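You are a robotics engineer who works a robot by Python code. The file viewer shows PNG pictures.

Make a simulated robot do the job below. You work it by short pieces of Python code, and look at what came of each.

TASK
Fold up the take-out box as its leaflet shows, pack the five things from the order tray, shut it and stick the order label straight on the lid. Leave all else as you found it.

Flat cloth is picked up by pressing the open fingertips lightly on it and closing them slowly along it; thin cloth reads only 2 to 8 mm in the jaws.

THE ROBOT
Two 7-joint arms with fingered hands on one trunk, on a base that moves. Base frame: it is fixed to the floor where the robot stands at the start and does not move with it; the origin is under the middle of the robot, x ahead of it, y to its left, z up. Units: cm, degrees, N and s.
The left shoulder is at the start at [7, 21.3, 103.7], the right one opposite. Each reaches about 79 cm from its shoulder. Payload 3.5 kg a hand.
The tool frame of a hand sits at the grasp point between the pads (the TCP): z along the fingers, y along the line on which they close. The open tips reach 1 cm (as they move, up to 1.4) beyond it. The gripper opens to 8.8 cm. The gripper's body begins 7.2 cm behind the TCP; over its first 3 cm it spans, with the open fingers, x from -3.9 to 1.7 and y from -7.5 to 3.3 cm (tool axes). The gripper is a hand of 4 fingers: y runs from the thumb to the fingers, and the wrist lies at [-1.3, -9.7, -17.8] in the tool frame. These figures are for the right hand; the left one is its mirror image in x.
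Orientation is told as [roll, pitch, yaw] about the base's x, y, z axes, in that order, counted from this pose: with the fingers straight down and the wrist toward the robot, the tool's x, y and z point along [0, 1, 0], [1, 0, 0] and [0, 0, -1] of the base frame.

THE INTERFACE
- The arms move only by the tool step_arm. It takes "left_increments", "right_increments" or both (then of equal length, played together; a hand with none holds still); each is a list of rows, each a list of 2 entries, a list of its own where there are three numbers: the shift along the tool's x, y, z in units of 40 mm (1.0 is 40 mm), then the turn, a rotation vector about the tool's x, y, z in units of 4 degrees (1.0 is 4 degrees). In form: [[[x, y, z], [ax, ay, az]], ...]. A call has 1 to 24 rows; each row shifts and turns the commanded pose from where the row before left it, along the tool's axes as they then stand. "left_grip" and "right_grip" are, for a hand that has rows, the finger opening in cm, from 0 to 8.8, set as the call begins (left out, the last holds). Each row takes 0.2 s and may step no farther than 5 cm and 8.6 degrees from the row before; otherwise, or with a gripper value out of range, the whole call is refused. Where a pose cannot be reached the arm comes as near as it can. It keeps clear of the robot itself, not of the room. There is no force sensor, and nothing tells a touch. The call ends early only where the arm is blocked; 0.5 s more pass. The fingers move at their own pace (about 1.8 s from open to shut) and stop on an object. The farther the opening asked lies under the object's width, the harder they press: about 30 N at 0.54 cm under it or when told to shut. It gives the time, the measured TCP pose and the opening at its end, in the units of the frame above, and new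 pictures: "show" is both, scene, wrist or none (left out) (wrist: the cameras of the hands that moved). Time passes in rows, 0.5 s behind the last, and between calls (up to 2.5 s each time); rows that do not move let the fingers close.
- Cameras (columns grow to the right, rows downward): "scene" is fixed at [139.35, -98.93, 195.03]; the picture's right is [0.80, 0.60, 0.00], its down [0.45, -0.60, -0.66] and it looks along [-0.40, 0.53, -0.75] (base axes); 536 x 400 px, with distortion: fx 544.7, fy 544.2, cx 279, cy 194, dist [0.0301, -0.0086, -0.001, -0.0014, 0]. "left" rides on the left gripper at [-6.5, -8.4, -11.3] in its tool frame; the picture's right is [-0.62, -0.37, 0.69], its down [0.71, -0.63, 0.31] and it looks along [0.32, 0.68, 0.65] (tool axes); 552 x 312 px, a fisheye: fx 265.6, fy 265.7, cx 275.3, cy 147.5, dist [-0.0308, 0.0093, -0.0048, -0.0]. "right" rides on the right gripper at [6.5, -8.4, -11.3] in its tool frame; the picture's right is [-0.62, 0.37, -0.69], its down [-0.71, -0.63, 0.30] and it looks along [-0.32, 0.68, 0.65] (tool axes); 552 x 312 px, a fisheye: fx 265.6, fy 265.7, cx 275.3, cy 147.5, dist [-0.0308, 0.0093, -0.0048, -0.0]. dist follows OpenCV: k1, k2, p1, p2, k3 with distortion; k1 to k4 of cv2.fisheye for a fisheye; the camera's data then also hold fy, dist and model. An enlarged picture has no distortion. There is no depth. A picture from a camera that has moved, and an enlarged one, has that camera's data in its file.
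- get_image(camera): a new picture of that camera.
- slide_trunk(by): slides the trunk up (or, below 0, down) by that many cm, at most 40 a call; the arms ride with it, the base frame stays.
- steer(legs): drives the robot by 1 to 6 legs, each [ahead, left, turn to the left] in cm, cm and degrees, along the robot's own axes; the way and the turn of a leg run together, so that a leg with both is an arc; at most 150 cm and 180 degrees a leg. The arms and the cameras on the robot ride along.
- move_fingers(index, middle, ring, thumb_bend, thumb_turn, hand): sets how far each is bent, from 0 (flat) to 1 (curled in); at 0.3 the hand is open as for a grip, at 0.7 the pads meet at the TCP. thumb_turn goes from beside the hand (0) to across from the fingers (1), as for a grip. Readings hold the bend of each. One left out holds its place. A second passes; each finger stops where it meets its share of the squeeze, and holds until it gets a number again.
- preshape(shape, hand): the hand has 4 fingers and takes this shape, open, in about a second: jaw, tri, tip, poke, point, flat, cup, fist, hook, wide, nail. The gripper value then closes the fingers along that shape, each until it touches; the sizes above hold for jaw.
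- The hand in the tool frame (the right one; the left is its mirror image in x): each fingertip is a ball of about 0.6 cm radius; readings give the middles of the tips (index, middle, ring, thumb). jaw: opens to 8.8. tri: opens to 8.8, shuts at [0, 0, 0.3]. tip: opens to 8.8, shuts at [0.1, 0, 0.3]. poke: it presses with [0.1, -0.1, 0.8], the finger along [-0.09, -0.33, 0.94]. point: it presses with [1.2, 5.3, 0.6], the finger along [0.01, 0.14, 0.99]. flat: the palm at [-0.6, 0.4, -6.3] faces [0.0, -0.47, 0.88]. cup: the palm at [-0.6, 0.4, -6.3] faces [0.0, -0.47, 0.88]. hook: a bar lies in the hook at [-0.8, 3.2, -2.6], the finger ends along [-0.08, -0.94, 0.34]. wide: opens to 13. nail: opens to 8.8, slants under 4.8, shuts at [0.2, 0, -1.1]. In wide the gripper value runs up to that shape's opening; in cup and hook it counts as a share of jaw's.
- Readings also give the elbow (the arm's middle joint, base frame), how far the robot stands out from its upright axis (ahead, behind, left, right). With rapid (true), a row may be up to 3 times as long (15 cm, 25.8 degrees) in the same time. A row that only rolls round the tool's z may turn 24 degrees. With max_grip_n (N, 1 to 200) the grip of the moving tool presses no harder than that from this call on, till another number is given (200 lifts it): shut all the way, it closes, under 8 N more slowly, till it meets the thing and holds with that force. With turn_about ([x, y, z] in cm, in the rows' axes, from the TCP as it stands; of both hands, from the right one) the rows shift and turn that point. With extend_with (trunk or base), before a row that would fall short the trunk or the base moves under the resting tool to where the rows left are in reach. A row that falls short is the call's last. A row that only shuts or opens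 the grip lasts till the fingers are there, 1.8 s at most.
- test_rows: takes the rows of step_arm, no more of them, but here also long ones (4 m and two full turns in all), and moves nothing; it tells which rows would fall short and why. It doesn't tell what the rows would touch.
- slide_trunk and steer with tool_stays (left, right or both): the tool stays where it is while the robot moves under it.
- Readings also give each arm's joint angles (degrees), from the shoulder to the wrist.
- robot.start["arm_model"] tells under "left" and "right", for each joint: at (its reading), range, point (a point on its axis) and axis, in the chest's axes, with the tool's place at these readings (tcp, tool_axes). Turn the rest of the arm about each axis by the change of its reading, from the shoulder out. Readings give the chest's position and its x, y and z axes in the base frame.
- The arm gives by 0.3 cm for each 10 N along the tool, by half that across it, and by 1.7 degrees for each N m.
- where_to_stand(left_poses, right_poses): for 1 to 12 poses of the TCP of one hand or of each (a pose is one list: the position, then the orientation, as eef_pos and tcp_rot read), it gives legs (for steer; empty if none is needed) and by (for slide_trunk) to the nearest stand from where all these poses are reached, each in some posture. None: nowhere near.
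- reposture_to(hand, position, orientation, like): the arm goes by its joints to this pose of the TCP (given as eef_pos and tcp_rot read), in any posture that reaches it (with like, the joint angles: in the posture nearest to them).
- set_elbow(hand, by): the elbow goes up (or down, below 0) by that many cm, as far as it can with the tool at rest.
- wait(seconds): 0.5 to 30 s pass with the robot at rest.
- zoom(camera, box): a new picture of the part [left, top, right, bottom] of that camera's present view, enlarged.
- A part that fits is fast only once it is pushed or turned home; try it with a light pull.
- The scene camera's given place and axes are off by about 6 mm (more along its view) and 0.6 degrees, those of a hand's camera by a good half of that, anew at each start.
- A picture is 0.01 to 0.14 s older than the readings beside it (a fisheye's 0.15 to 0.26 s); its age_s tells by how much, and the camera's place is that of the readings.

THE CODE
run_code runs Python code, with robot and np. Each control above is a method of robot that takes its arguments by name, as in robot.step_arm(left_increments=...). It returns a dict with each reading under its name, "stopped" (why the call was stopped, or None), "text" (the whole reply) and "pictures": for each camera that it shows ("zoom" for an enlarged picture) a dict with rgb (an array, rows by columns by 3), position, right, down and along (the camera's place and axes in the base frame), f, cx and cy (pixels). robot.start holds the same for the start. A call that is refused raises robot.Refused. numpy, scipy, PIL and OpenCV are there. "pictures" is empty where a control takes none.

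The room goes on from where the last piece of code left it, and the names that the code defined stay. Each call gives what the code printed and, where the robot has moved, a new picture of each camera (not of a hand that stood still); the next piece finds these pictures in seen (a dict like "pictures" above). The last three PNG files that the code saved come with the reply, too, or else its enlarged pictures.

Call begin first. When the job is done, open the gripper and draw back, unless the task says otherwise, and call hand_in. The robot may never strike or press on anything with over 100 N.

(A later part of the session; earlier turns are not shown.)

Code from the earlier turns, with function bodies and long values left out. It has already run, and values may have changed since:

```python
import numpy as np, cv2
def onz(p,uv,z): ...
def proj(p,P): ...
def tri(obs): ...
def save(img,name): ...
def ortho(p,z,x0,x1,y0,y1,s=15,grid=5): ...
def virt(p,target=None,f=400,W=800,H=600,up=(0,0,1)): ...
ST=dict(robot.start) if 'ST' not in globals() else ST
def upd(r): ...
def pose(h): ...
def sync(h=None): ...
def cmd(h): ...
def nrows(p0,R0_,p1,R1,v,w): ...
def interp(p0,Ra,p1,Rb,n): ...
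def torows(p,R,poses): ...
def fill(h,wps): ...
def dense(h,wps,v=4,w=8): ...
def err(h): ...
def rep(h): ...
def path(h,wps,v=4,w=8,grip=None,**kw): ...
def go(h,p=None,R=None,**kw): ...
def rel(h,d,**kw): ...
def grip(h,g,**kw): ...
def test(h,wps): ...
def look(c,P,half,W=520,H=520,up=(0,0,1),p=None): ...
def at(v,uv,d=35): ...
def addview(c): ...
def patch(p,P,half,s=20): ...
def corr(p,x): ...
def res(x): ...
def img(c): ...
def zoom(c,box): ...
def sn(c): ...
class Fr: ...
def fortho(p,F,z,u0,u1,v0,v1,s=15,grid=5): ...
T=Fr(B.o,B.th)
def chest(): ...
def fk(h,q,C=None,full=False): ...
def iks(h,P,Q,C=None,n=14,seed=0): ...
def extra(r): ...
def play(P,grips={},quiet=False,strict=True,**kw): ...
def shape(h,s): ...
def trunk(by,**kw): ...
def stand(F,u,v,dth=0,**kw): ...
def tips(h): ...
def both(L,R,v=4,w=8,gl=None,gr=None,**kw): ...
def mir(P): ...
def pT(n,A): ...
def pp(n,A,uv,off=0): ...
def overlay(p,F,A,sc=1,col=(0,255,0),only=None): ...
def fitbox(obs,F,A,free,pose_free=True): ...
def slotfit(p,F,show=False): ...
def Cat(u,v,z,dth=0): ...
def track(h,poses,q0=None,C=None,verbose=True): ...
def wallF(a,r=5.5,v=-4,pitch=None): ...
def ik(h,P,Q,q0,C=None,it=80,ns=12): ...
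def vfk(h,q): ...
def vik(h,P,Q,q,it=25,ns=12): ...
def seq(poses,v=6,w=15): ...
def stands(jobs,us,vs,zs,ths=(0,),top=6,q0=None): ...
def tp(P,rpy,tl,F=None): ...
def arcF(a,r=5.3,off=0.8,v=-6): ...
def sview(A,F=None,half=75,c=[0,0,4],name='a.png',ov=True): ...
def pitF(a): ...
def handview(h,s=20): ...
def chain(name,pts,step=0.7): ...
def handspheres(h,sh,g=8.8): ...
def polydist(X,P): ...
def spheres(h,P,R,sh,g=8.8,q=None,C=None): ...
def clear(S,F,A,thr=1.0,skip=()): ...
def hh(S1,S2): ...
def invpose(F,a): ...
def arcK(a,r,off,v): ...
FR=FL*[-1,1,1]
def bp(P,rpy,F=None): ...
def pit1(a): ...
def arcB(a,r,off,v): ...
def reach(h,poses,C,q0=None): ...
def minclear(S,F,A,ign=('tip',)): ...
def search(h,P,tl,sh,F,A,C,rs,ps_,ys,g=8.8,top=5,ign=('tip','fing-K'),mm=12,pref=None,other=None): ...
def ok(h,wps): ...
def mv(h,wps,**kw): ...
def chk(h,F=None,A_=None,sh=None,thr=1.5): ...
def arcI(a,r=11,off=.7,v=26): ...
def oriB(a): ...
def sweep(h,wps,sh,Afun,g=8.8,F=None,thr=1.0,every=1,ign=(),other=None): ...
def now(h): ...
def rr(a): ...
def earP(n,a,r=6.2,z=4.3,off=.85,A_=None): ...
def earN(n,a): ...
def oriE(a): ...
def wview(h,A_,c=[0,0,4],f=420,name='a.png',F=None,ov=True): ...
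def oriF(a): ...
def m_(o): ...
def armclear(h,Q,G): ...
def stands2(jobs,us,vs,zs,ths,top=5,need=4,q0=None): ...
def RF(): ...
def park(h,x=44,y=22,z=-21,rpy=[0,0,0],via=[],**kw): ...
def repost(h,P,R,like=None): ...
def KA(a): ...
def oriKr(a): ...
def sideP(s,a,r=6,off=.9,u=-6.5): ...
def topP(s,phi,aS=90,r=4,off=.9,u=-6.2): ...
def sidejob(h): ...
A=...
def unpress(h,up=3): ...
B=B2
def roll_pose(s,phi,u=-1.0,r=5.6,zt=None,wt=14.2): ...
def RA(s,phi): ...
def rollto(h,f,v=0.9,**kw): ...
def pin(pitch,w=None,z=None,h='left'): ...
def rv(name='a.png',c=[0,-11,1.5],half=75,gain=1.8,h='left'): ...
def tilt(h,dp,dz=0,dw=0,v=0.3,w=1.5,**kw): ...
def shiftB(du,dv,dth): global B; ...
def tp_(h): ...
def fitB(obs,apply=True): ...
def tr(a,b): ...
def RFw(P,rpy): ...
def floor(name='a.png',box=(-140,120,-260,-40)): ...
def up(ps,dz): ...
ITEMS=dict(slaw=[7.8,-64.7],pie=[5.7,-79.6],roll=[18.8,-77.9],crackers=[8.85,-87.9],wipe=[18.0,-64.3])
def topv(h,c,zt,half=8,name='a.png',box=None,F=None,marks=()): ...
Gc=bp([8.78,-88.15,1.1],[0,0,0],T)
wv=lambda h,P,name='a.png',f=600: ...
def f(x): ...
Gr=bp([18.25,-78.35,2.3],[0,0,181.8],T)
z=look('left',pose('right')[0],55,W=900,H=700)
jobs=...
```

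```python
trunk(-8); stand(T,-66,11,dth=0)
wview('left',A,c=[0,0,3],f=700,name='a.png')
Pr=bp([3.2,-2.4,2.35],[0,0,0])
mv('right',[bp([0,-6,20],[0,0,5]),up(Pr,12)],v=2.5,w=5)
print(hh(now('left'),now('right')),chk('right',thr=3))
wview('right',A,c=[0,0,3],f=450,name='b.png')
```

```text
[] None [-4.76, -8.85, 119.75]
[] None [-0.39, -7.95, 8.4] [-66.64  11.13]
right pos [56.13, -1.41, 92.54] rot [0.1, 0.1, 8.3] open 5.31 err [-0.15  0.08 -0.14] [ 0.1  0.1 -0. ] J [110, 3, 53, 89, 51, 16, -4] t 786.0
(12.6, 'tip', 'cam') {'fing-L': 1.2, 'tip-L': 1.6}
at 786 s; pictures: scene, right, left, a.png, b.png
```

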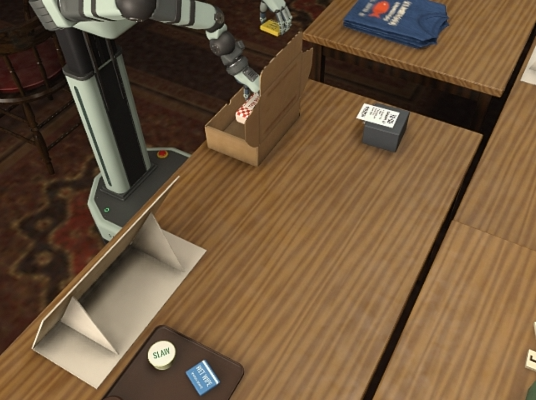

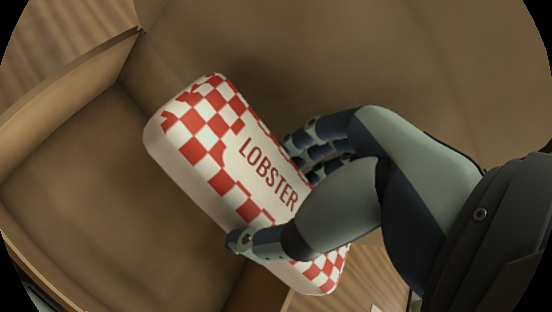

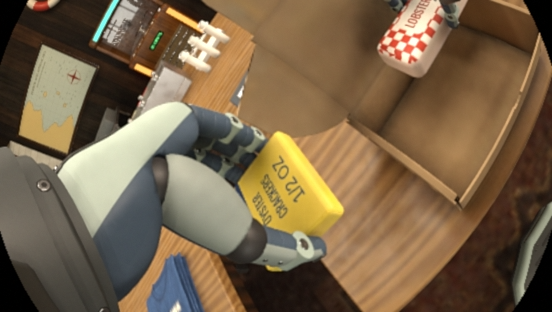

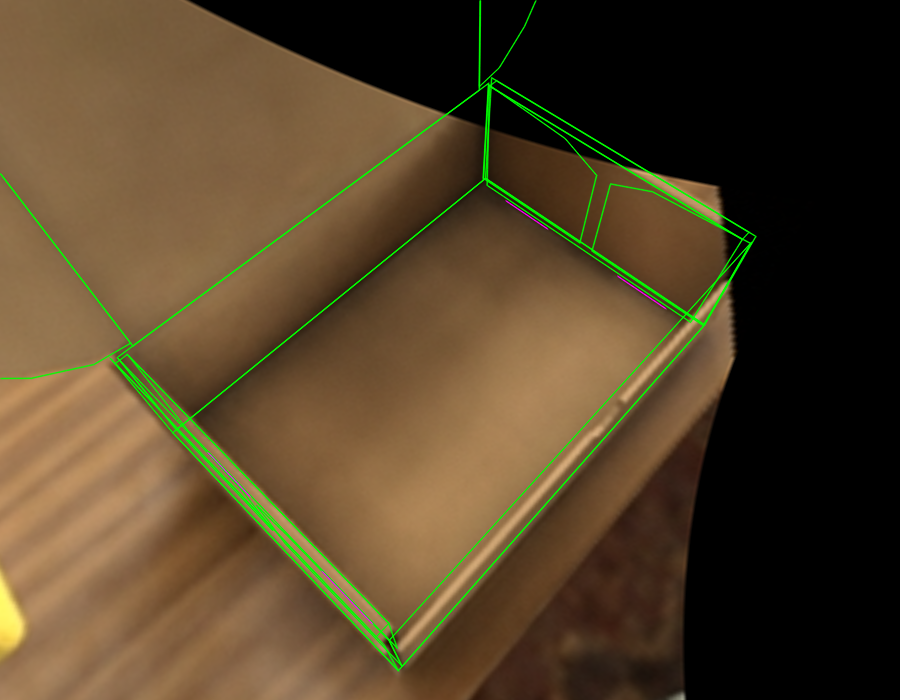

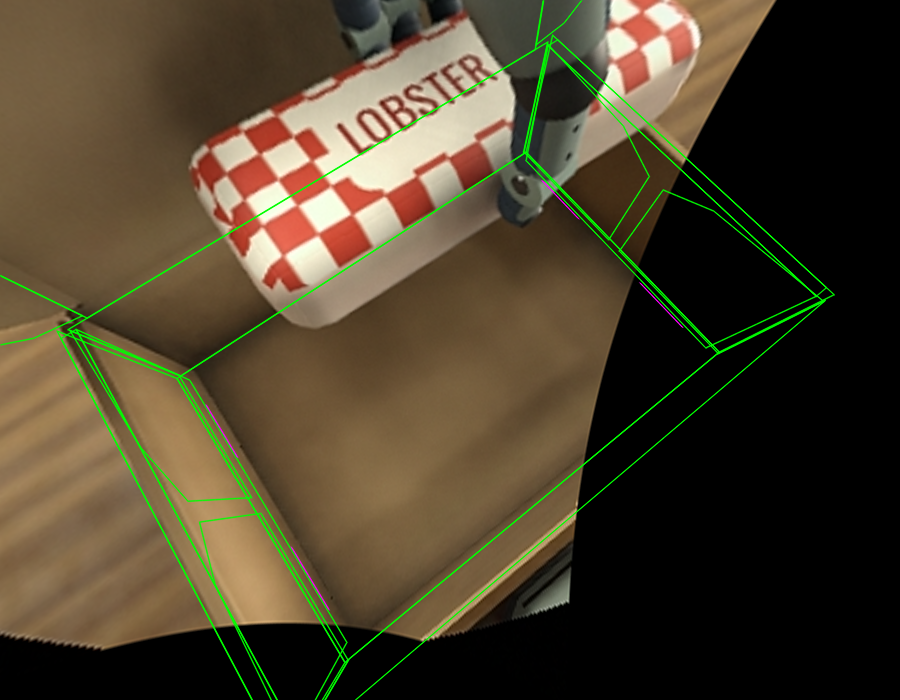

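```python
Pr=bp([3.1,-2.4,2.35],[0,0,0])
mv('right',[up(Pr,2)],v=1.5); mv('right',[Pr],v=0.5)
wview('right',A,c=[2,0,2],f=400,name='a.png',ov=False)
grip('right',6.7); print(ST['right_fingertips'])
mv('right',[bp([3.0,-2.4,6],[0,0,0])],v=0.8); mv('right',[bp([1,-2.4,10],[0,0,0])],v=1.5)
wview('left',A,c=[0,0,3],f=700,name='b.png')
```

```text
right pos [56.19, -1.57, 82.58] rot [0.2, 0.1, 8.3] open 5.31 err [ 0.01 -0.07 -0.1 ] [ 0.2  0.1 -0. ] J [98, 0, 46, 80, 43, 22, -7] t 787.8
right pos [56.19, -1.56, 80.79] rot [0.2, 0.0, 8.3] open 5.31 err [ 0.01 -0.06  0.11] [ 0.2  0.  -0. ] J [95, -1, 45, 78, 41, 23, -8] t 788.9
right pos [56.18, -1.67, 80.52] rot [0.2, 0.1, 8.3] open 6.83 err [ 0.   -0.17 -0.16] [ 0.2  0.1 -0. ] J [95, -1, 45, 78, 41, 23, -8] t 790.3
[[0.54, 4.06, 0.31], [-0.92, 3.93, 0.28], [-2.24, 3.9, 0.12], [0.01, -3.97, 0.32]]
right pos [56.08, -1.58, 84.46] rot [0.2, 0.1, 8.3] open 6.85 err [-0.   -0.06  0.13] [ 0.2  0.1 -0. ] J [100, 0, 47, 83, 44, 22, -6] t 791.7
right pos [54.08, -1.87, 88.29] rot [0.2, 0.1, 8.3] open 6.85 err [-0.02 -0.06 -0.04] [ 0.2  0.1 -0. ] J [106, 2, 50, 92, 50, 22, -1] t 792.8
at 793 s; pictures: scene, right, a.png, b.png
```

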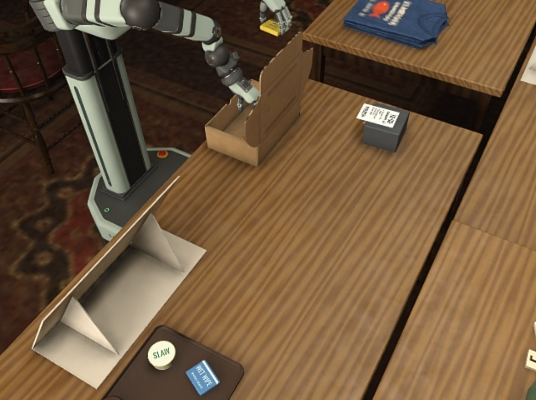

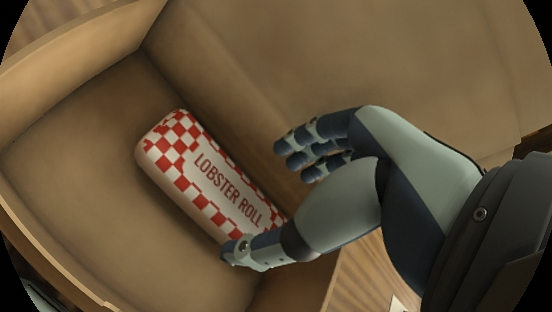

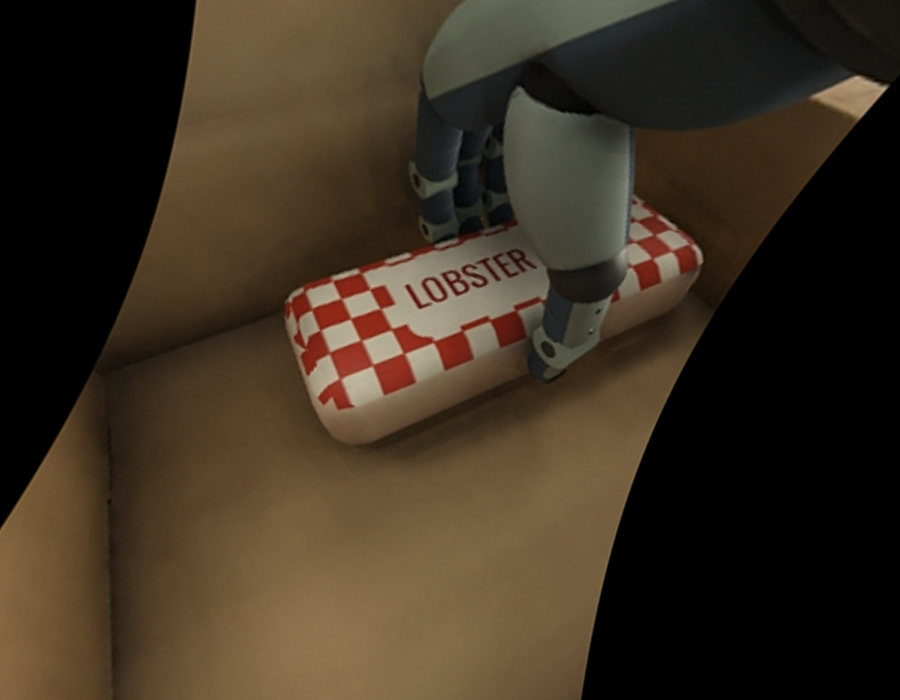

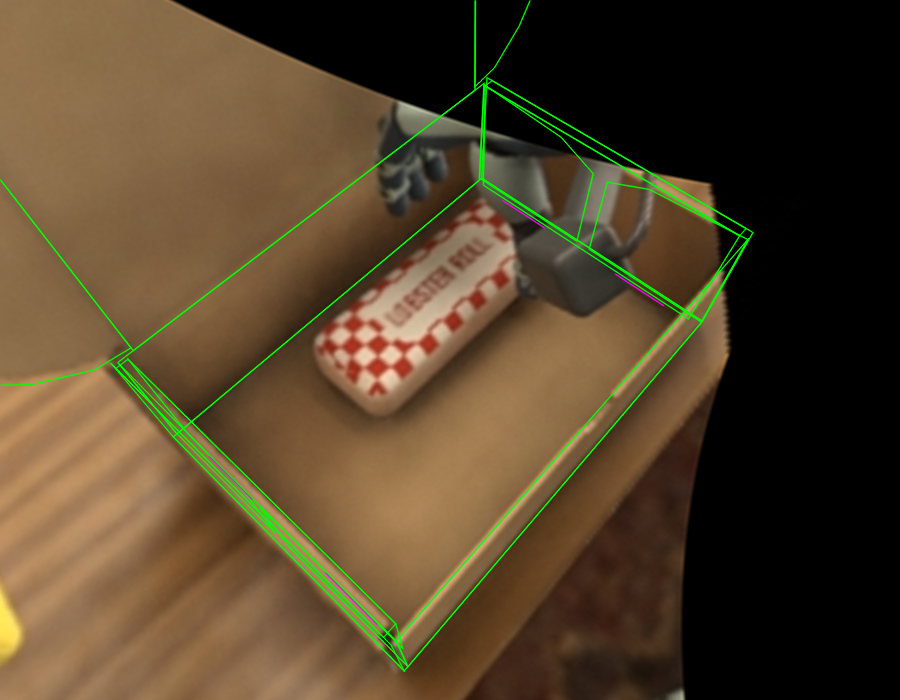

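```python
z=topv('left',[0,0],3.8,half=14,F=B,name='a.png')
mv('right',[bp([-5,-3,14],[0,20,0])],v=2.5)
shape('right','flat')
oP=[5,30,0]
W=[tp([-1.3,-2.8,9],oP,FR),tp([-1.3,-2.8,1.5],oP,FR),tp([2.1,-2.8,1.5],oP,FR)]
sweep('right',W,'flat',A,thr=2,other=now('left'))
```

```text
right pos [48.49, -3.18, 92.01] rot [0.0, 20.1, 8.4] open 6.86 err [ 0.24  0.09 -0.32] [-0.   0.1  0.1] J [111, 6, 57, 93, 58, -2, -4] t 794.6
0 [111, 7, 54, 96, 50, -10, 2] 0.0 {}
1 [102, 3, 48, 90, 44, -4, 0] 0.0 {'tip-base': 0.9, 'tip-table': 1.4}
2 [100, 2, 47, 81, 44, -10, -5] 0.0 {'tip-base': 0.9, 'tip-table': 1.4}
at 796 s; pictures: scene, right, a.png
```

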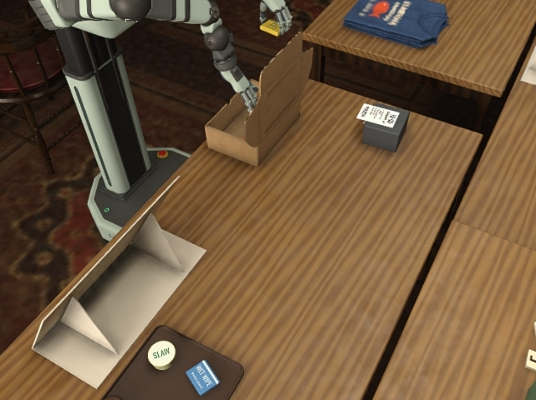

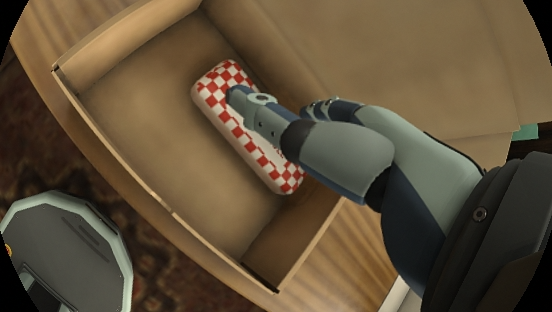

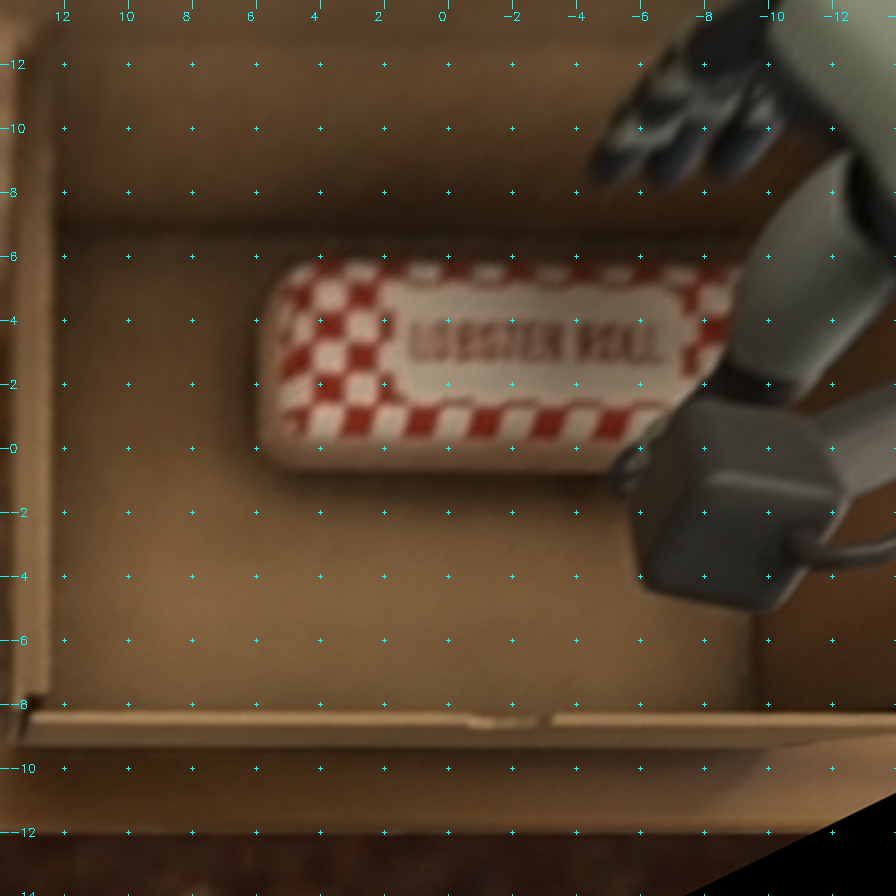

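```python
mv('right',W[:1],v=2.5); mv('right',W[1:2],v=1.2); print([B.l(t).round(2) for t in tips('right')])
mv('right',W[2:],v=0.4); print([B.l(t).round(2) for t in tips('right')])
mv('right',[tp([0.8,-2.8,2],oP,FR),tp([-0.5,-3.5,10],oP,FR),tp([-2,-9,16],[5,20,15],FR)],v=2)
z=topv('right',[0,0],3.8,half=14,F=B,name='a.png')
wview('left',A,c=[0,0,3],f=700,name='b.png')
```

```text
right pos [43.83, -2.92, 90.43] rot [5.0, 30.2, 8.4] open 8.03 err [ 0.06 -0.17 -0.14] [-0.   0.2  0.1] J [108, 9, 59, 96, 56, -8, -1] t 796.4
right pos [43.96, -2.86, 82.89] rot [5.0, 29.9, 8.4] open 8.03 err [ 0.19 -0.11 -0.18] [ 0.  -0.1  0.1] J [99, 6, 55, 90, 51, -2, -3] t 798.8
[array([-1.05, -1.18,  2.33]), array([-0.83, -2.99,  1.46]), array([-1.21, -4.78,  2.  ]), array([-2.98,  1.06,  5.87])]
right pos [47.13, -2.39, 83.21] rot [4.9, 30.2, 8.3] open 8.03 err [-0.01 -0.13  0.14] [-0.1  0.2  0. ] J [98, 4, 53, 81, 50, -7, -8] t 801.1
[array([ 2.15, -1.19,  2.61]), array([ 2.17, -3.06,  1.63]), array([ 1.98, -4.78,  2.28]), array([0.23, 1.06, 6.15])]
right pos [43.93, -11.61, 96.02] rot [4.8, 20.0, 23.6] open 8.03 err [ 0.03 -0.35 -0.1 ] [-0.2 -0.1  0.3] J [120, 29, 57, 117, 53, -1, -17] t 803.8
at 804 s; pictures: scene, right, a.png, b.png
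```

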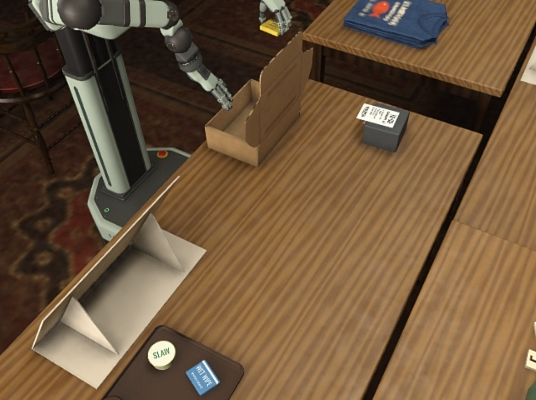

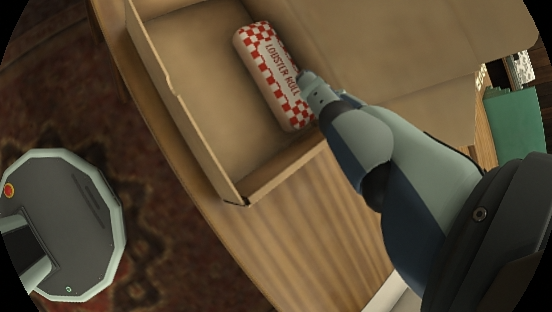

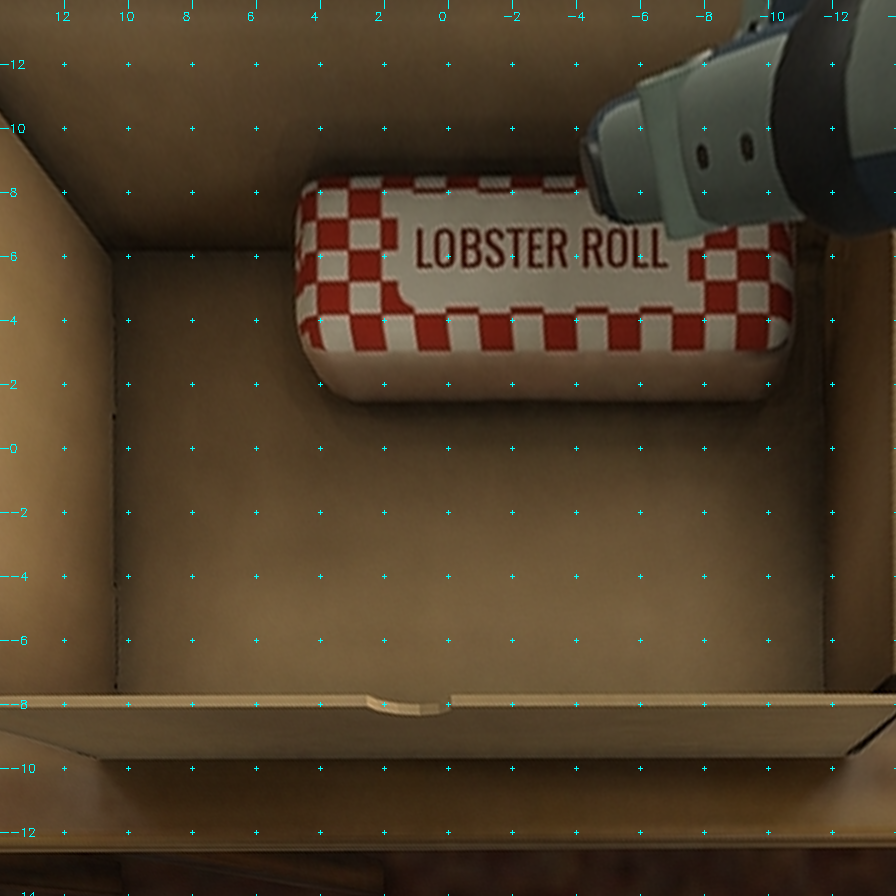

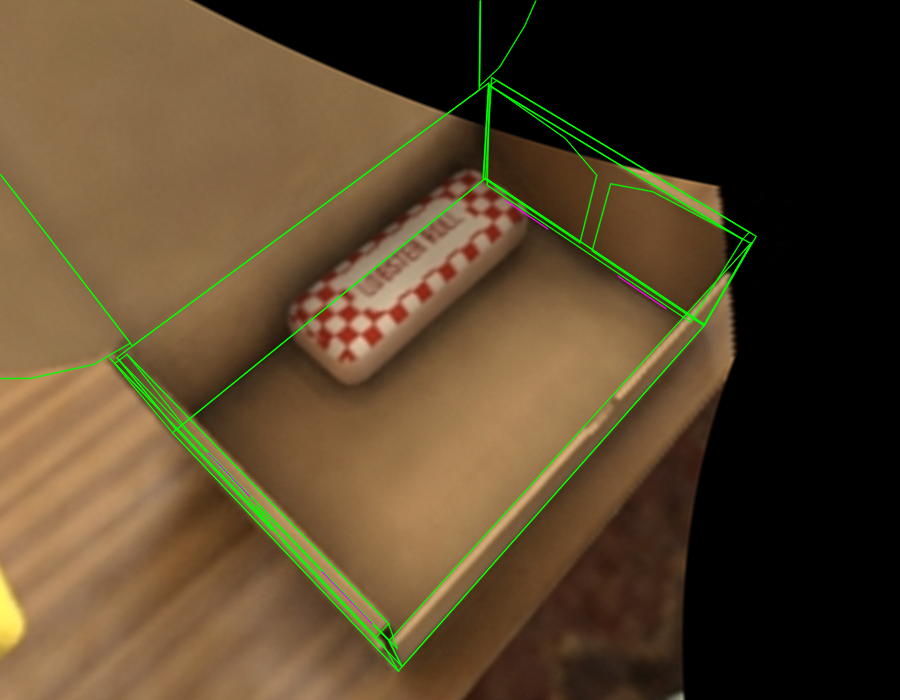

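```python
mv('right',[tp([-3,-13,16],[5,20,25],FR)],v=3)
Pc=bp([2.0,7.55,1.1],[0,0,0])
W=[bp([-1,10,20],[0,0,-3]),up(Pc,10)]
sweep('left',W+[Pc],'jaw',A,g=6.5,thr=2,other=now('right'))
mv('left',W,v=2.5,w=5); mv('left',[up(Pc,2)],v=1.5)
z=look('right',B.w([2,8,2]),45,W=900,H=700); save(z['rgb'],'a.png')
wview('left',A,c=[2,8,2],f=450,name='b.png',ov=False)
```

```text
right pos [44.17, -16.77, 95.91] rot [5.0, 20.1, 33.3] open 8.03 err [ 0.12 -0.03 -0.21] [-0.1  0.1 -0. ] J [122, 40, 54, 119, 52, -3, -36] t 804.8
0 [134, 9, 31, 112, 31, 12, 0] 0.0 {}
1 [111, 10, 43, 97, 42, 21, -6] 0.0 {'fing-L': 1.9}
2 [93, 11, 46, 85, 37, 30, -17] 0.0 {'fing-L': 1.8, 'fing-K': 1.7, 'tip-K': 2.0, 'fing-Gl': 1.6, 'fing-Il': 1.3, 'tip-Il': 1.9, 'thumb-base': 1.8, 'ttip-base': 0.3, 'fing-base': 1.5, 'tip-base': 0.2, 'fing-Kl': 2.0, 'palm-Gl': 1.4, 'palm-Il': 1.3, 'ttip-table': 0.8, 'tip-table': 0.7}
left pos [53.71, 8.34, 89.31] rot [-0.2, -0.3, 8.2] open 6.44 err [ 0.06  0.16 -0.12] [-0.2 -0.3 -0.1] J [123, -11, 16, 100, 17, 14, 14] t 807.3
left pos [53.75, 8.02, 81.23] rot [-0.2, -0.3, 8.2] open 6.44 err [ 0.1  -0.16 -0.2 ] [-0.2 -0.3 -0.1] J [108, -10, 16, 91, 19, 20, 11] t 808.9
at 809 s; pictures: scene, right, left, a.png, b.png
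```

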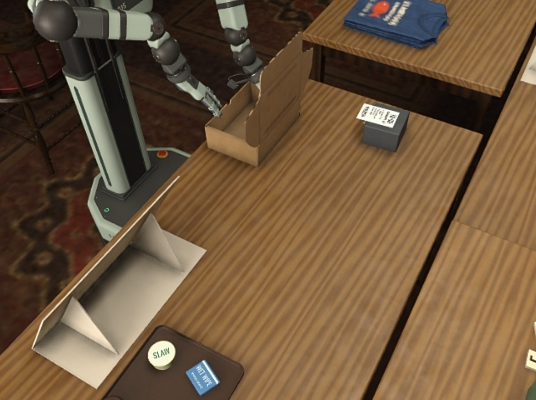

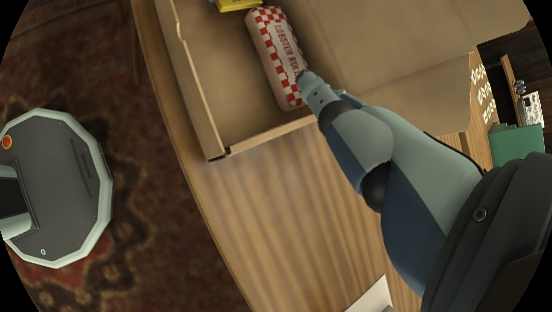

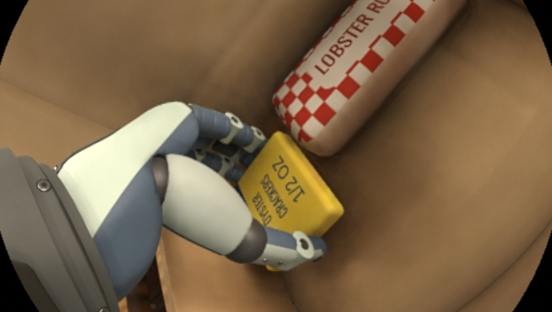

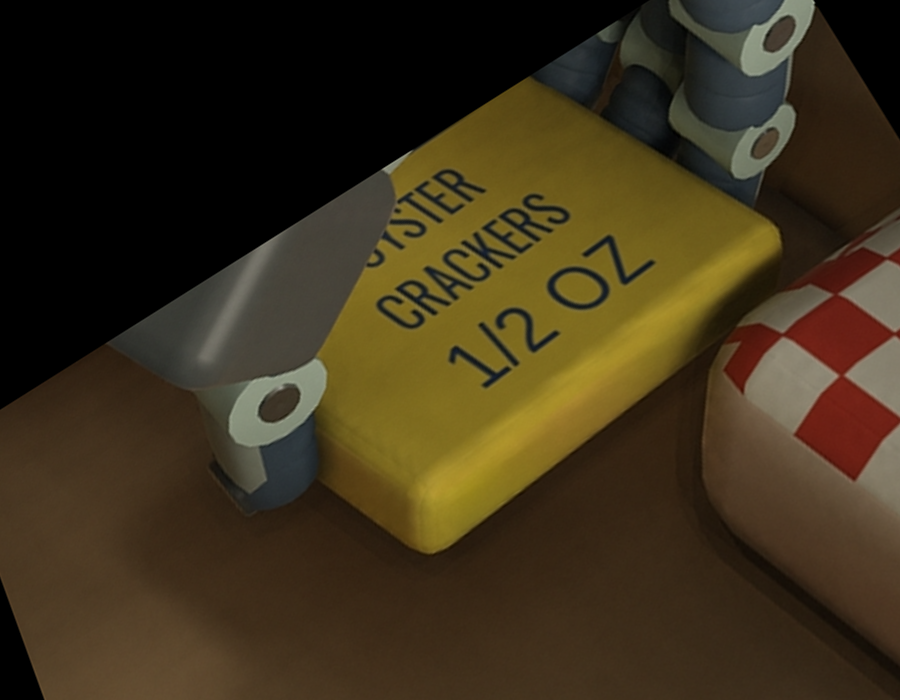

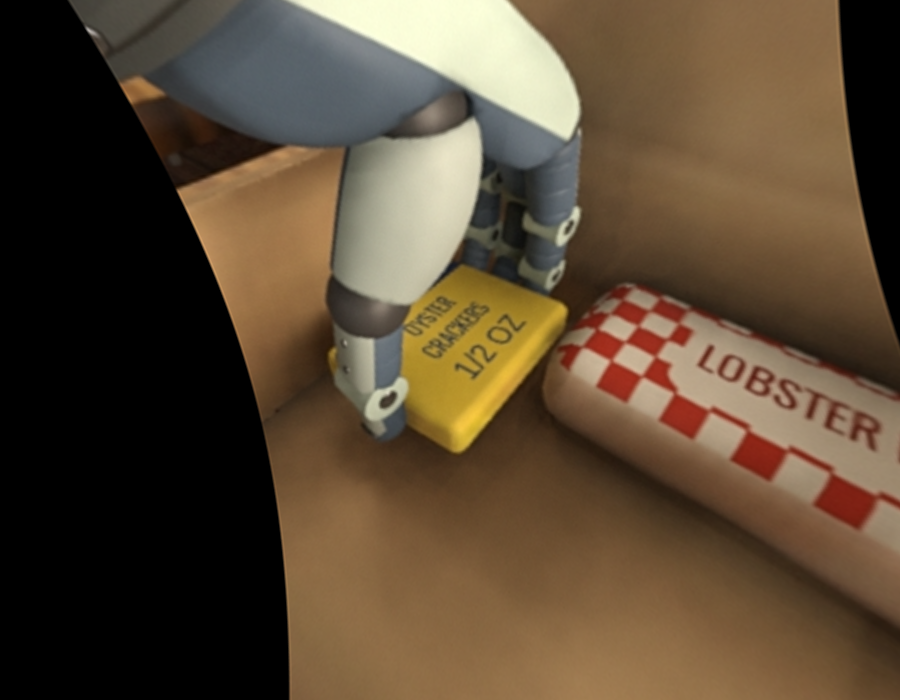

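```python
Pc=bp([2.0,7.55,1.2],[0,0,0])
mv('left',[Pc],v=0.5)
grip('left',8.6); r=upd(robot.wait(seconds=1)); print(ST['left_opening'],ST['left_fingertips'])
mv('left',[up(Pc,3)],v=0.6); mv('left',[up(Pc,10),bp([-3,12,18],[0,5,-10])],v=2)
z=topv('left',[0,0],1.4,half=14,F=B,name='a.png')
```

```text
left pos [53.75, 8.17, 79.55] rot [-0.2, -0.3, 8.2] open 6.44 err [ 0.1  -0.01  0.02] [-0.2 -0.3 -0.1] J [104, -10, 15, 88, 19, 21, 10] t 810.2
left pos [53.72, 8.13, 79.56] rot [-0.2, -0.3, 8.2] open 8.5 err [ 0.07 -0.05  0.03] [-0.2 -0.3 -0.1] J [104, -10, 15, 88, 19, 21, 10] t 811.9
8.5 [[-0.5, 4.92, 0.33], [0.93, 4.8, 0.26], [2.44, 4.91, 0.04], [0.03, -4.95, 0.16]]
left pos [53.54, 8.16, 82.61] rot [-0.2, -0.3, 8.2] open 8.5 err [-0.11 -0.02  0.08] [-0.2 -0.3 -0.1] J [110, -10, 16, 93, 19, 20, 11] t 814.3
left pos [48.01, 11.74, 96.39] rot [-0.2, 5.0, -2.0] open 8.5 err [-0.05 -0.12  0.06] [-0.2  0.  -0.3] J [139, 2, 15, 116, 10, 8, -5] t 816.7
at 817 s; pictures: scene, left, a.png
```

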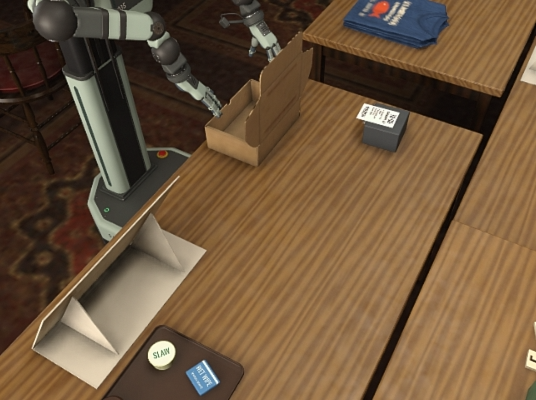

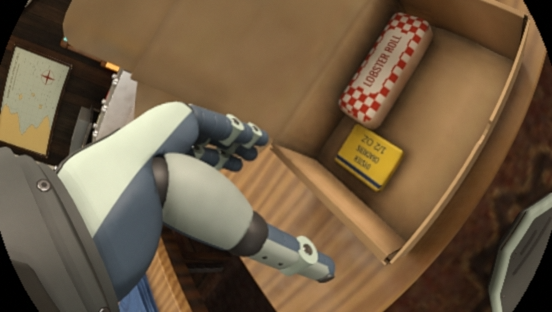

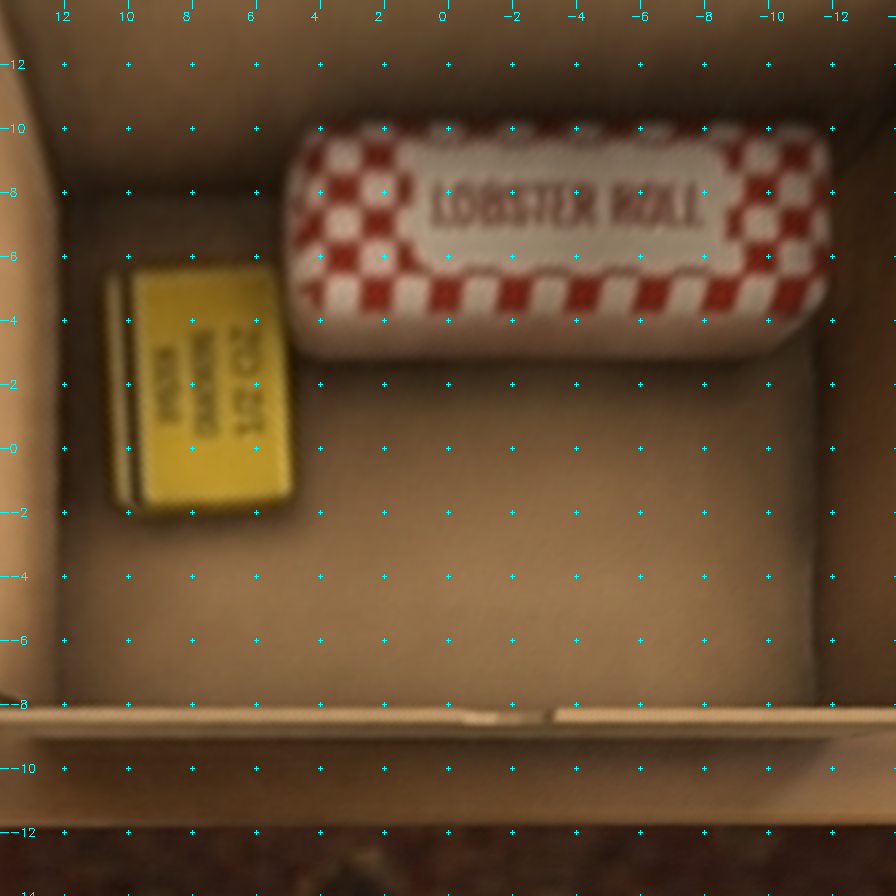

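```python
S=spheres('right',*bp([0,0,0],[0,0,0]),'jaw',6.5); print(type(S),len(S), S[0] if isinstance(S,list) else [getattr(s,'shape',None) for s in S])
```

```text
<class 'tuple'> 3 [(98,), (98, 3), (98,)]
at 817 s; pictures: none, as the robot has not moved
```

```python
def dbox(c,r,lo,hi):
    q=np.maximum(np.array(lo)-c,c-np.array(hi)); return np.linalg.norm(np.maximum(q,0),axis=1)+np.minimum(q.max(1),0)-r
def dcyl(c,r,p,R_,h):
    q=np.c_[np.linalg.norm(c[:,:2]-p,axis=1)-R_,c[:,2]-h]; return np.linalg.norm(np.maximum(q,0),axis=1)+np.minimum(q.max(1),0)-r
def placeclr(h,P,R,g,extra=()):
    S=spheres(h,P,R,'jaw',g); n,c,r=S; cb=(c-B.o)@B.R
    d={k:v for k,v in clear(S,B,A,3).items() if not k.endswith(('base','table'))}
    d['roll']=dbox(cb,r,[3,-10.8,0],[8.5,4.8,4]).min(); d['cr']=dbox(cb,r,[-1.8,5,0],[5.7,10.6,1.4]).min()
    for nm,p,R_,hh_ in extra: d[nm]=dcyl(cb,r,np.array(p),R_,hh_).min()
    k=min(d,key=d.get); return round(float(d[k]),2),k
for h in ('left','right'):
    res=[]
    for u in (-1.8,-1.2,-0.6):
      for v in (-7,-6.5,-6):
        for yaw in range(-120,121,15):
            res.append((placeclr(h,*bp([u,v,1.7],[0,0,yaw]),7.2),u,v,yaw))
    res.sort(key=lambda t:-t[0][0]); print('pie',h,res[:6])
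    res=[]
    for u in (-2.2,-1.6,-1.0):
      for v in (0.6,1.2,1.8):
        for yaw in range(-120,121,15):
            res.append((placeclr(h,*bp([u,v,2.5],[0,0,yaw]),7.0,[('pie',[-1.2,-6.7],3.1,2.7)]),u,v,yaw))
    res.sort(key=lambda t:-t[0][0]); print('slaw',h,res[:6])
```

```text
pie left [((1.8, 'ttip-Ir'), -1.8, -6, 75), ((1.77, 'roll'), -1.2, -6, 75), ((1.6, 'ttip-Ir'), -1.8, -6, 90), ((1.6, 'cam-Dr'), -1.2, -6, 90), ((1.31, 'roll'), -1.8, -6.5, 60), ((1.31, 'roll'), -1.8, -6, 60)]
slaw left [((0.5, 'cr'), -2.2, 0.6, 45), ((0.5, 'cam-L'), -2.2, 1.8, 105), ((0.49, 'pie'), -2.2, 1.8, -75), ((0.48, 'pie'), -1.6, 1.8, -75), ((0.36, 'cr'), -2.2, 1.8, -90), ((0.35, 'roll'), -1.6, 0.6, 45)]
pie right [((1.8, 'ttip-Ir'), -1.8, -6, 105), ((1.8, 'ttip-Ir'), -1.2, -6, 105), ((1.8, 'ttip-Ir'), -0.6, -6, 105), ((1.6, 'ttip-Ir'), -1.8, -6, 90), ((1.5, 'wrist-Dr'), -1.8, -6.5, 120), ((1.5, 'wrist-Dr'), -1.8, -6, 120)]
slaw right [((0.59, 'cr'), -2.2, 1.2, 120), ((0.59, 'cr'), -2.2, 1.8, 120), ((0.5, 'cr'), -1.6, 1.2, 120), ((0.5, 'cr'), -1.6, 1.8, 120), ((0.44, 'pie'), -2.2, 1.8, -75), ((0.41, 'cr'), -1.0, 0.6, 120)]
at 817 s; pictures: none, as the robot has not moved
```

```python
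def to_tray():
    stand(T,-74,ST_v(),dth=0); trunk(127.5-ST['chest position'][2])
    both([RFw([50,20,-16],[0,0,-10])],[RFw([50,-20,-16],[0,0,10])],v=3,w=5)
    stand(T,-72,-65,dth=0); stand(T,-68,-140,dth=0); stand(T,14,-146,dth=96)
def ST_v(): return T.l(list(ST['robot x, y, heading'][:2])+[0])[1]
shape('right','jaw')
to_tray()
print(T.l(pose('left')[0]),T.l(pose('right')[0]))
Gs=bp([7.8,-64.7,2.5],[0,0,80],T); Gp=bp([5.7,-79.6,1.7],[0,0,105],T)
jobs={'left':[up(Gs,18),Gs],'right':[up(Gp,18),Gp]}
stands2(jobs,[5,10,15,20],[-135,-130,-125,-120],[110,115,120,125],[90,100])
```

```text
[] None [-7.57, -9.35, 8.3] [-73.94  10.84]
[] None [-6.99, -9.08, 127.49]
left pos [39.05, 17.65, 111.46] rot [0.1, 0.0, -1.6] open 8.5 err [ 0.   -0.02 -0.03] [ 0.1 -0.   0.1] J [154, 13, 6, 123, 6, 5, -16] t 823.0
right pos [44.64, -21.83, 111.56] rot [0.1, 0.2, 18.3] open 8.73 err [-0.18  0.08  0.07] [ 0.   0.2 -0. ] J [132, 48, 53, 121, 54, 10, -31] t 823.0
[] None [6.84, -81.66, 10.1] [-70.72 -62.82]
[] None [21.43, -158.18, 9.1] [ -67.97 -140.67]
[] None [101.56, -149.83, 109.5] [  12.5  -144.63]
[-16.37 -99.51  33.07] [ 22.75 -92.18  33.39]
[20.0, -130.0, 120.0, 100.0] margin 16 clr 3.6 | l 16 [108, 0, 51, 56, 37, -10, -41]->[81, -7, 46, 32, 25, -6, -48] | r 16 [118, -5, 58, 91, 56, 10, 2]->[87, -6, 56, 75, 48, 31, -13]
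[20.0, -130.0, 115.0, 100.0] margin 16 clr 3.4 | l 20 [114, -1, 50, 56, 39, -16, -39]->[90, -3, 49, 45, 29, -4, -46] | r 16 [126, -5, 58, 92, 56, 2, 3]->[97, -7, 55, 82, 52, 25, -5]
[15.0, -135.0, 115.0, 90.0] margin 14 clr 3.6 | l 17 [112, -1, 40, 46, 36, -22, -34]->[87, -5, 36, 31, 25, -14, -34] | r 14 [119, -8, 61, 77, 52, 0, -15]->[91, -9, 59, 67, 45, 20, -27]
[20.0, -130.0, 110.0, 100.0] margin 16 clr 3.3 | l 21 [119, -2, 48, 54, 39, -23, -37]->[98, -1, 49, 52, 32, -5, -42] | r 16 [133, -4, 59, 91, 55, -5, 2]->[106, -7, 54, 87, 53, 19, 0]
[15.0, -135.0, 110.0, 90.0] margin 14 clr 3.5 | l 20 [117, -3, 37, 43, 36, -30, -32]->[96, -2, 38, 41, 29, -13, -34] | r 14 [126, -8, 60, 76, 52, -8, -15]->[100, -9, 58, 73, 47, 15, -21]
at 842 s; pictures: scene, right, left
```

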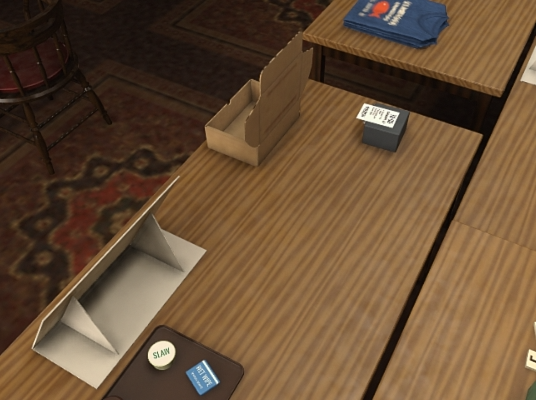

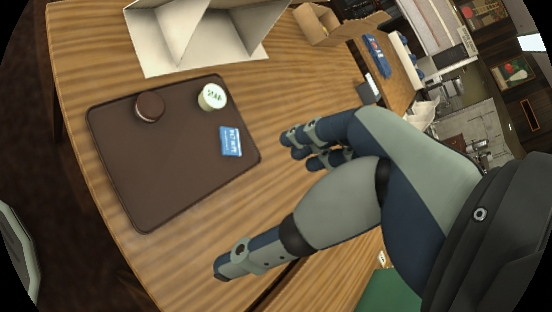

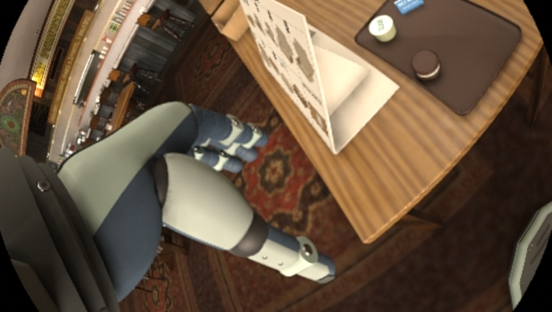

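```python
for yaw in (-60,-75,-90,-105):
    print('pie left',yaw,[placeclr('left',*bp([-1.4,v,1.7],[0,0,yaw]),7.2) for v in (-6.6,-6.2)])
for yaw in (75,90,105,120):
    print('slaw right',yaw,[placeclr('right',*bp([u,v,2.5],[0,0,yaw]),7.0,[('pie',[-1.4,-6.6],3.1,2.7)]) for u,v in ((-2,1.6),(-2.4,1.2),(-1.2,1.6))])
for yaw in (95,110):
    Gs=bp([7.8,-64.7,2.5],[0,0,yaw],T); print(yaw); stands2({'left':[up(Gs,18),Gs]},[15,20,25,30],[-130,-125,-120],[115,120,125],[90,100,110],top=3,need=7)
for yaw in (120,140):
    Gp=bp([5.7,-79.6,1.7],[0,0,yaw],T); print(yaw); stands2({'right':[up(Gp,18),Gp]},[5,10,15,20,25],[-135,-130,-125],[115,120,125],[90,100,110],top=3,need=7)
```

```text
pie left -60 [(-0.63, 'roll'), (-0.63, 'roll')]
pie left -75 [(0.25, 'roll'), (0.25, 'roll')]
pie left -90 [(0.4, 'fing-Ir'), (0.8, 'fing-Ir')]
pie left -105 [(-0.0, 'fing-Ir'), (0.4, 'fing-Ir')]
slaw right 75 [(0.2, 'cr'), (0.2, 'cr'), (0.2, 'cr')]
slaw right 90 [(0.2, 'cr'), (0.11, 'pie'), (0.2, 'cr')]
slaw right 105 [(0.29, 'cr'), (0.12, 'pie'), (0.2, 'cr')]
slaw right 120 [(0.53, 'cr'), (0.66, 'pie'), (0.44, 'cr')]
95
[30.0, -130.0, 115.0, 90.0] margin 40 clr 5.5 | l 40 [124, 21, 37, 76, 39, -7, -26]->[100, 21, 38, 68, 28, 7, -29]
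[30.0, -130.0, 120.0, 90.0] margin 35 clr 5.7 | l 35 [118, 22, 37, 77, 36, -2, -26]->[91, 19, 39, 61, 24, 8, -31]
[30.0, -130.0, 115.0, 100.0] margin 28 clr 6.5 | l 28 [116, 7, 44, 60, 40, -13, -30]->[93, 5, 44, 50, 30, 0, -35]
110
[30.0, -125.0, 125.0, 90.0] margin 39 clr 7.2 | l 39 [117, 20, 36, 89, 44, 11, -3]->[88, 16, 37, 68, 32, 21, -10]
[30.0, -125.0, 120.0, 90.0] margin 38 clr 7.0 | l 38 [124, 20, 35, 91, 46, 6, -3]->[97, 17, 35, 77, 35, 20, -6]
[30.0, -130.0, 115.0, 90.0] margin 37 clr 7.9 | l 37 [124, 14, 34, 74, 46, -7, -9]->[100, 14, 35, 65, 36, 8, -9]
120
[5.0, -135.0, 125.0, 100.0] margin 41 clr 14.9 | r 41 [114, 26, 47, 103, 32, 16, -37]->[85, 21, 45, 82, 14, 24, -52]
[15.0, -135.0, 120.0, 110.0] margin 41 clr 14.9 | r 41 [121, 22, 48, 103, 42, 13, -22]->[93, 19, 45, 89, 26, 28, -35]
[15.0, -135.0, 125.0, 110.0] margin 40 clr 14.9 | r 40 [113, 22, 47, 101, 39, 19, -24]->[85, 17, 45, 81, 21, 28, -39]
140
[10.0, -135.0, 115.0, 100.0] margin 45 clr 15.7 | r 45 [123, 24, 52, 97, 32, -6, -52]->[97, 22, 49, 88, 19, 9, -64]
[5.0, -135.0, 125.0, 100.0] margin 44 clr 15.7 | r 44 [115, 29, 41, 100, 19, 3, -59]->[85, 22, 41, 78, 4, 8, -71]
[15.0, -135.0, 125.0, 110.0] margin 44 clr 15.7 | r 44 [113, 28, 44, 100, 25, 9, -50]->[84, 21, 43, 78, 9, 15, -62]
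at 842 s; pictures: none, as the robot has not moved
```

```python
Gs=bp([7.8,-64.7,2.5],[0,0,108],T); Gp=bp([5.7,-79.6,1.7],[0,0,135],T)
stands2({'left':[up(Gs,18),Gs],'right':[up(Gp,18),Gp]},[18,22],[-134,-131,-128],[115,120],[90,95,100],top=4,need=6)
both([bp([2,-94,28],[0,0,90],T)],[bp([30,-90,28],[0,0,125],T)],v=3,w=5)
stand(T,21,-136,dth=95,tool_stays='both')
trunk(-9,tool_stays='both')
print(ST['left_joint angles'],ST['right_joint angles'])
```

```text
[18.0, -128.0, 120.0, 90.0] margin 21 clr 6.0 | l 22 [117, 2, 43, 73, 52, -1, 1]->[89, -1, 42, 56, 44, 13, -5] | r 21 [111, 1, 66, 92, 41, 8, -41]->[82, -2, 61, 76, 29, 21, -61]
[22.0, -128.0, 115.0, 95.0] margin 21 clr 6.5 | l 23 [121, 1, 43, 70, 51, -8, -6]->[96, 0, 43, 60, 44, 9, -8] | r 21 [118, 0, 67, 90, 44, 2, -34]->[91, -2, 62, 81, 35, 20, -50]
[22.0, -128.0, 120.0, 95.0] margin 20 clr 6.7 | l 22 [115, 2, 45, 69, 51, -1, -6]->[88, -1, 44, 51, 42, 12, -13] | r 20 [111, -1, 66, 89, 43, 8, -37]->[82, -3, 61, 74, 30, 22, -57]
[18.0, -128.0, 115.0, 90.0] margin 22 clr 5.8 | l 23 [123, 1, 41, 74, 53, -8, 1]->[98, 0, 41, 64, 46, 10, -1] | r 22 [118, 1, 68, 92, 42, 1, -38]->[91, -1, 62, 83, 33, 19, -54]
left pos [83.39, -101.39, 106.27] rot [-0.1, 0.0, 99.1] open 8.5 err [-0.08  0.   -0.06] [ 0.  -0.1  0.3] J [139, -12, 28, 107, 19, 6, 11] t 843.8
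right pos [110.61, -93.13, 106.23] rot [0.0, 0.0, 133.8] open 8.73 err [ 0.08  0.04 -0.1 ] [ 0. -0.  0.] J [128, 63, 45, 113, 40, 3, -67] t 843.8
[] None [108.48, -140.53, 103.9] [  20.76 -136.49]
[] None [108.34, -140.08, 118.79]
[166.3, 7.8, 17.4, 135.0, 15.3, 3.7, 2.4] [137.4, 46.0, 57.4, 127.3, 49.3, 1.4, -38.0]
at 850 s; pictures: scene, right, left
```

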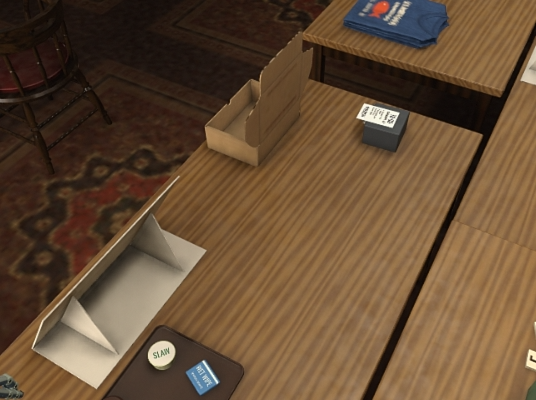

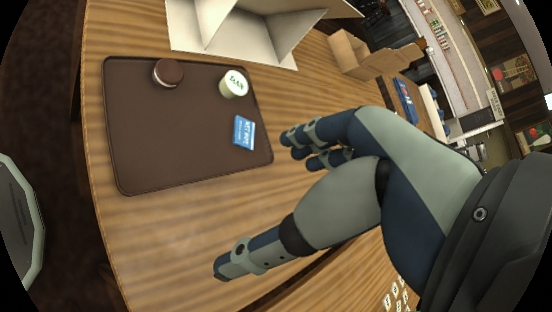

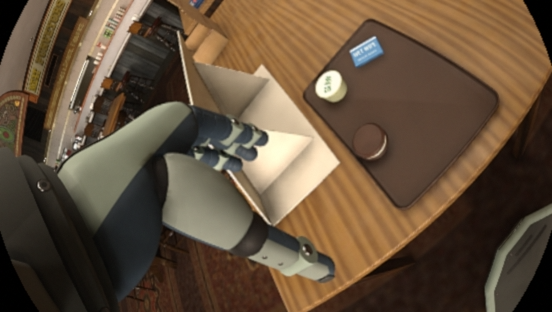

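```python
both([bp([9,-86,25],[0,0,100],T)],[bp([34,-86,25],[0,0,125],T)],v=3,w=5)
stand(T,20.8,-129,dth=95)
W=[up(Gs,15),up(Gs,6)]
sweep('left',W+[Gs],'jaw',A,thr=8,other=now('right'),ign=('tip','ttip','fing-table','thumb-table','palm-table'))
mv('left',W,v=3,w=5,grip=8.8)
print(chk('left',thr=7), T.l(ST['left_elbow']))
z=topv('left',ITEMS['slaw'],3.0,marks=[T.l(t) for t in tips('left')])
```

```text
left pos [89.26, -92.3, 103.36] rot [0.0, -0.1, 108.9] open 8.5 err [0.1  0.12 0.03] [0.1 0.  0.1] J [151, -9, 26, 114, 22, -2, 22] t 851.9
right pos [113.87, -88.47, 103.43] rot [0.1, 0.0, 133.5] open 8.73 err [-0.    0.14  0.1 ] [-0.1  0.1 -0.3] J [133, 51, 52, 119, 45, 1, -51] t 851.9
[] None [107.48, -133.72, 104.1] [  20.81 -129.61]
0 [112, -2, 41, 65, 48, -3, -4] 0.0 {'fing-leaf': 7.0, 'palm-leaf': 7.0, 'fing-strut': 6.7}
1 [99, -3, 43, 57, 45, 5, -8] 0.0 {'palm-leaf': 8.0, 'flange-leaf': 7.8, 'fing-strut': 3.3, 'palm-strut': 4.7, 'thumb-strut': 7.8}
2 [88, -4, 44, 47, 43, 8, -13] 0.0 {'fing-leafbase': 3.6, 'fing-strut': 3.3, 'thumb-strut': 7.3, 'palm-strut': 3.8, 'flange-strut': 5.2, 'wrist-strut': 6.5}
left pos [84.78, -71.29, 86.83] rot [-0.1, 0.0, 116.6] open 8.25 err [0.05 0.26 0.  ] [ 0.  -0.1 -0.2] J [107, -16, 11, 64, 24, -8, 19] t 856.0
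{'palm-strut': 4.8, 'fing-strut': 3.4, 'tip-strut': 3.5} [  5.19 -95.69  45.85]
at 856 s; pictures: scene, right, left, a.png
```

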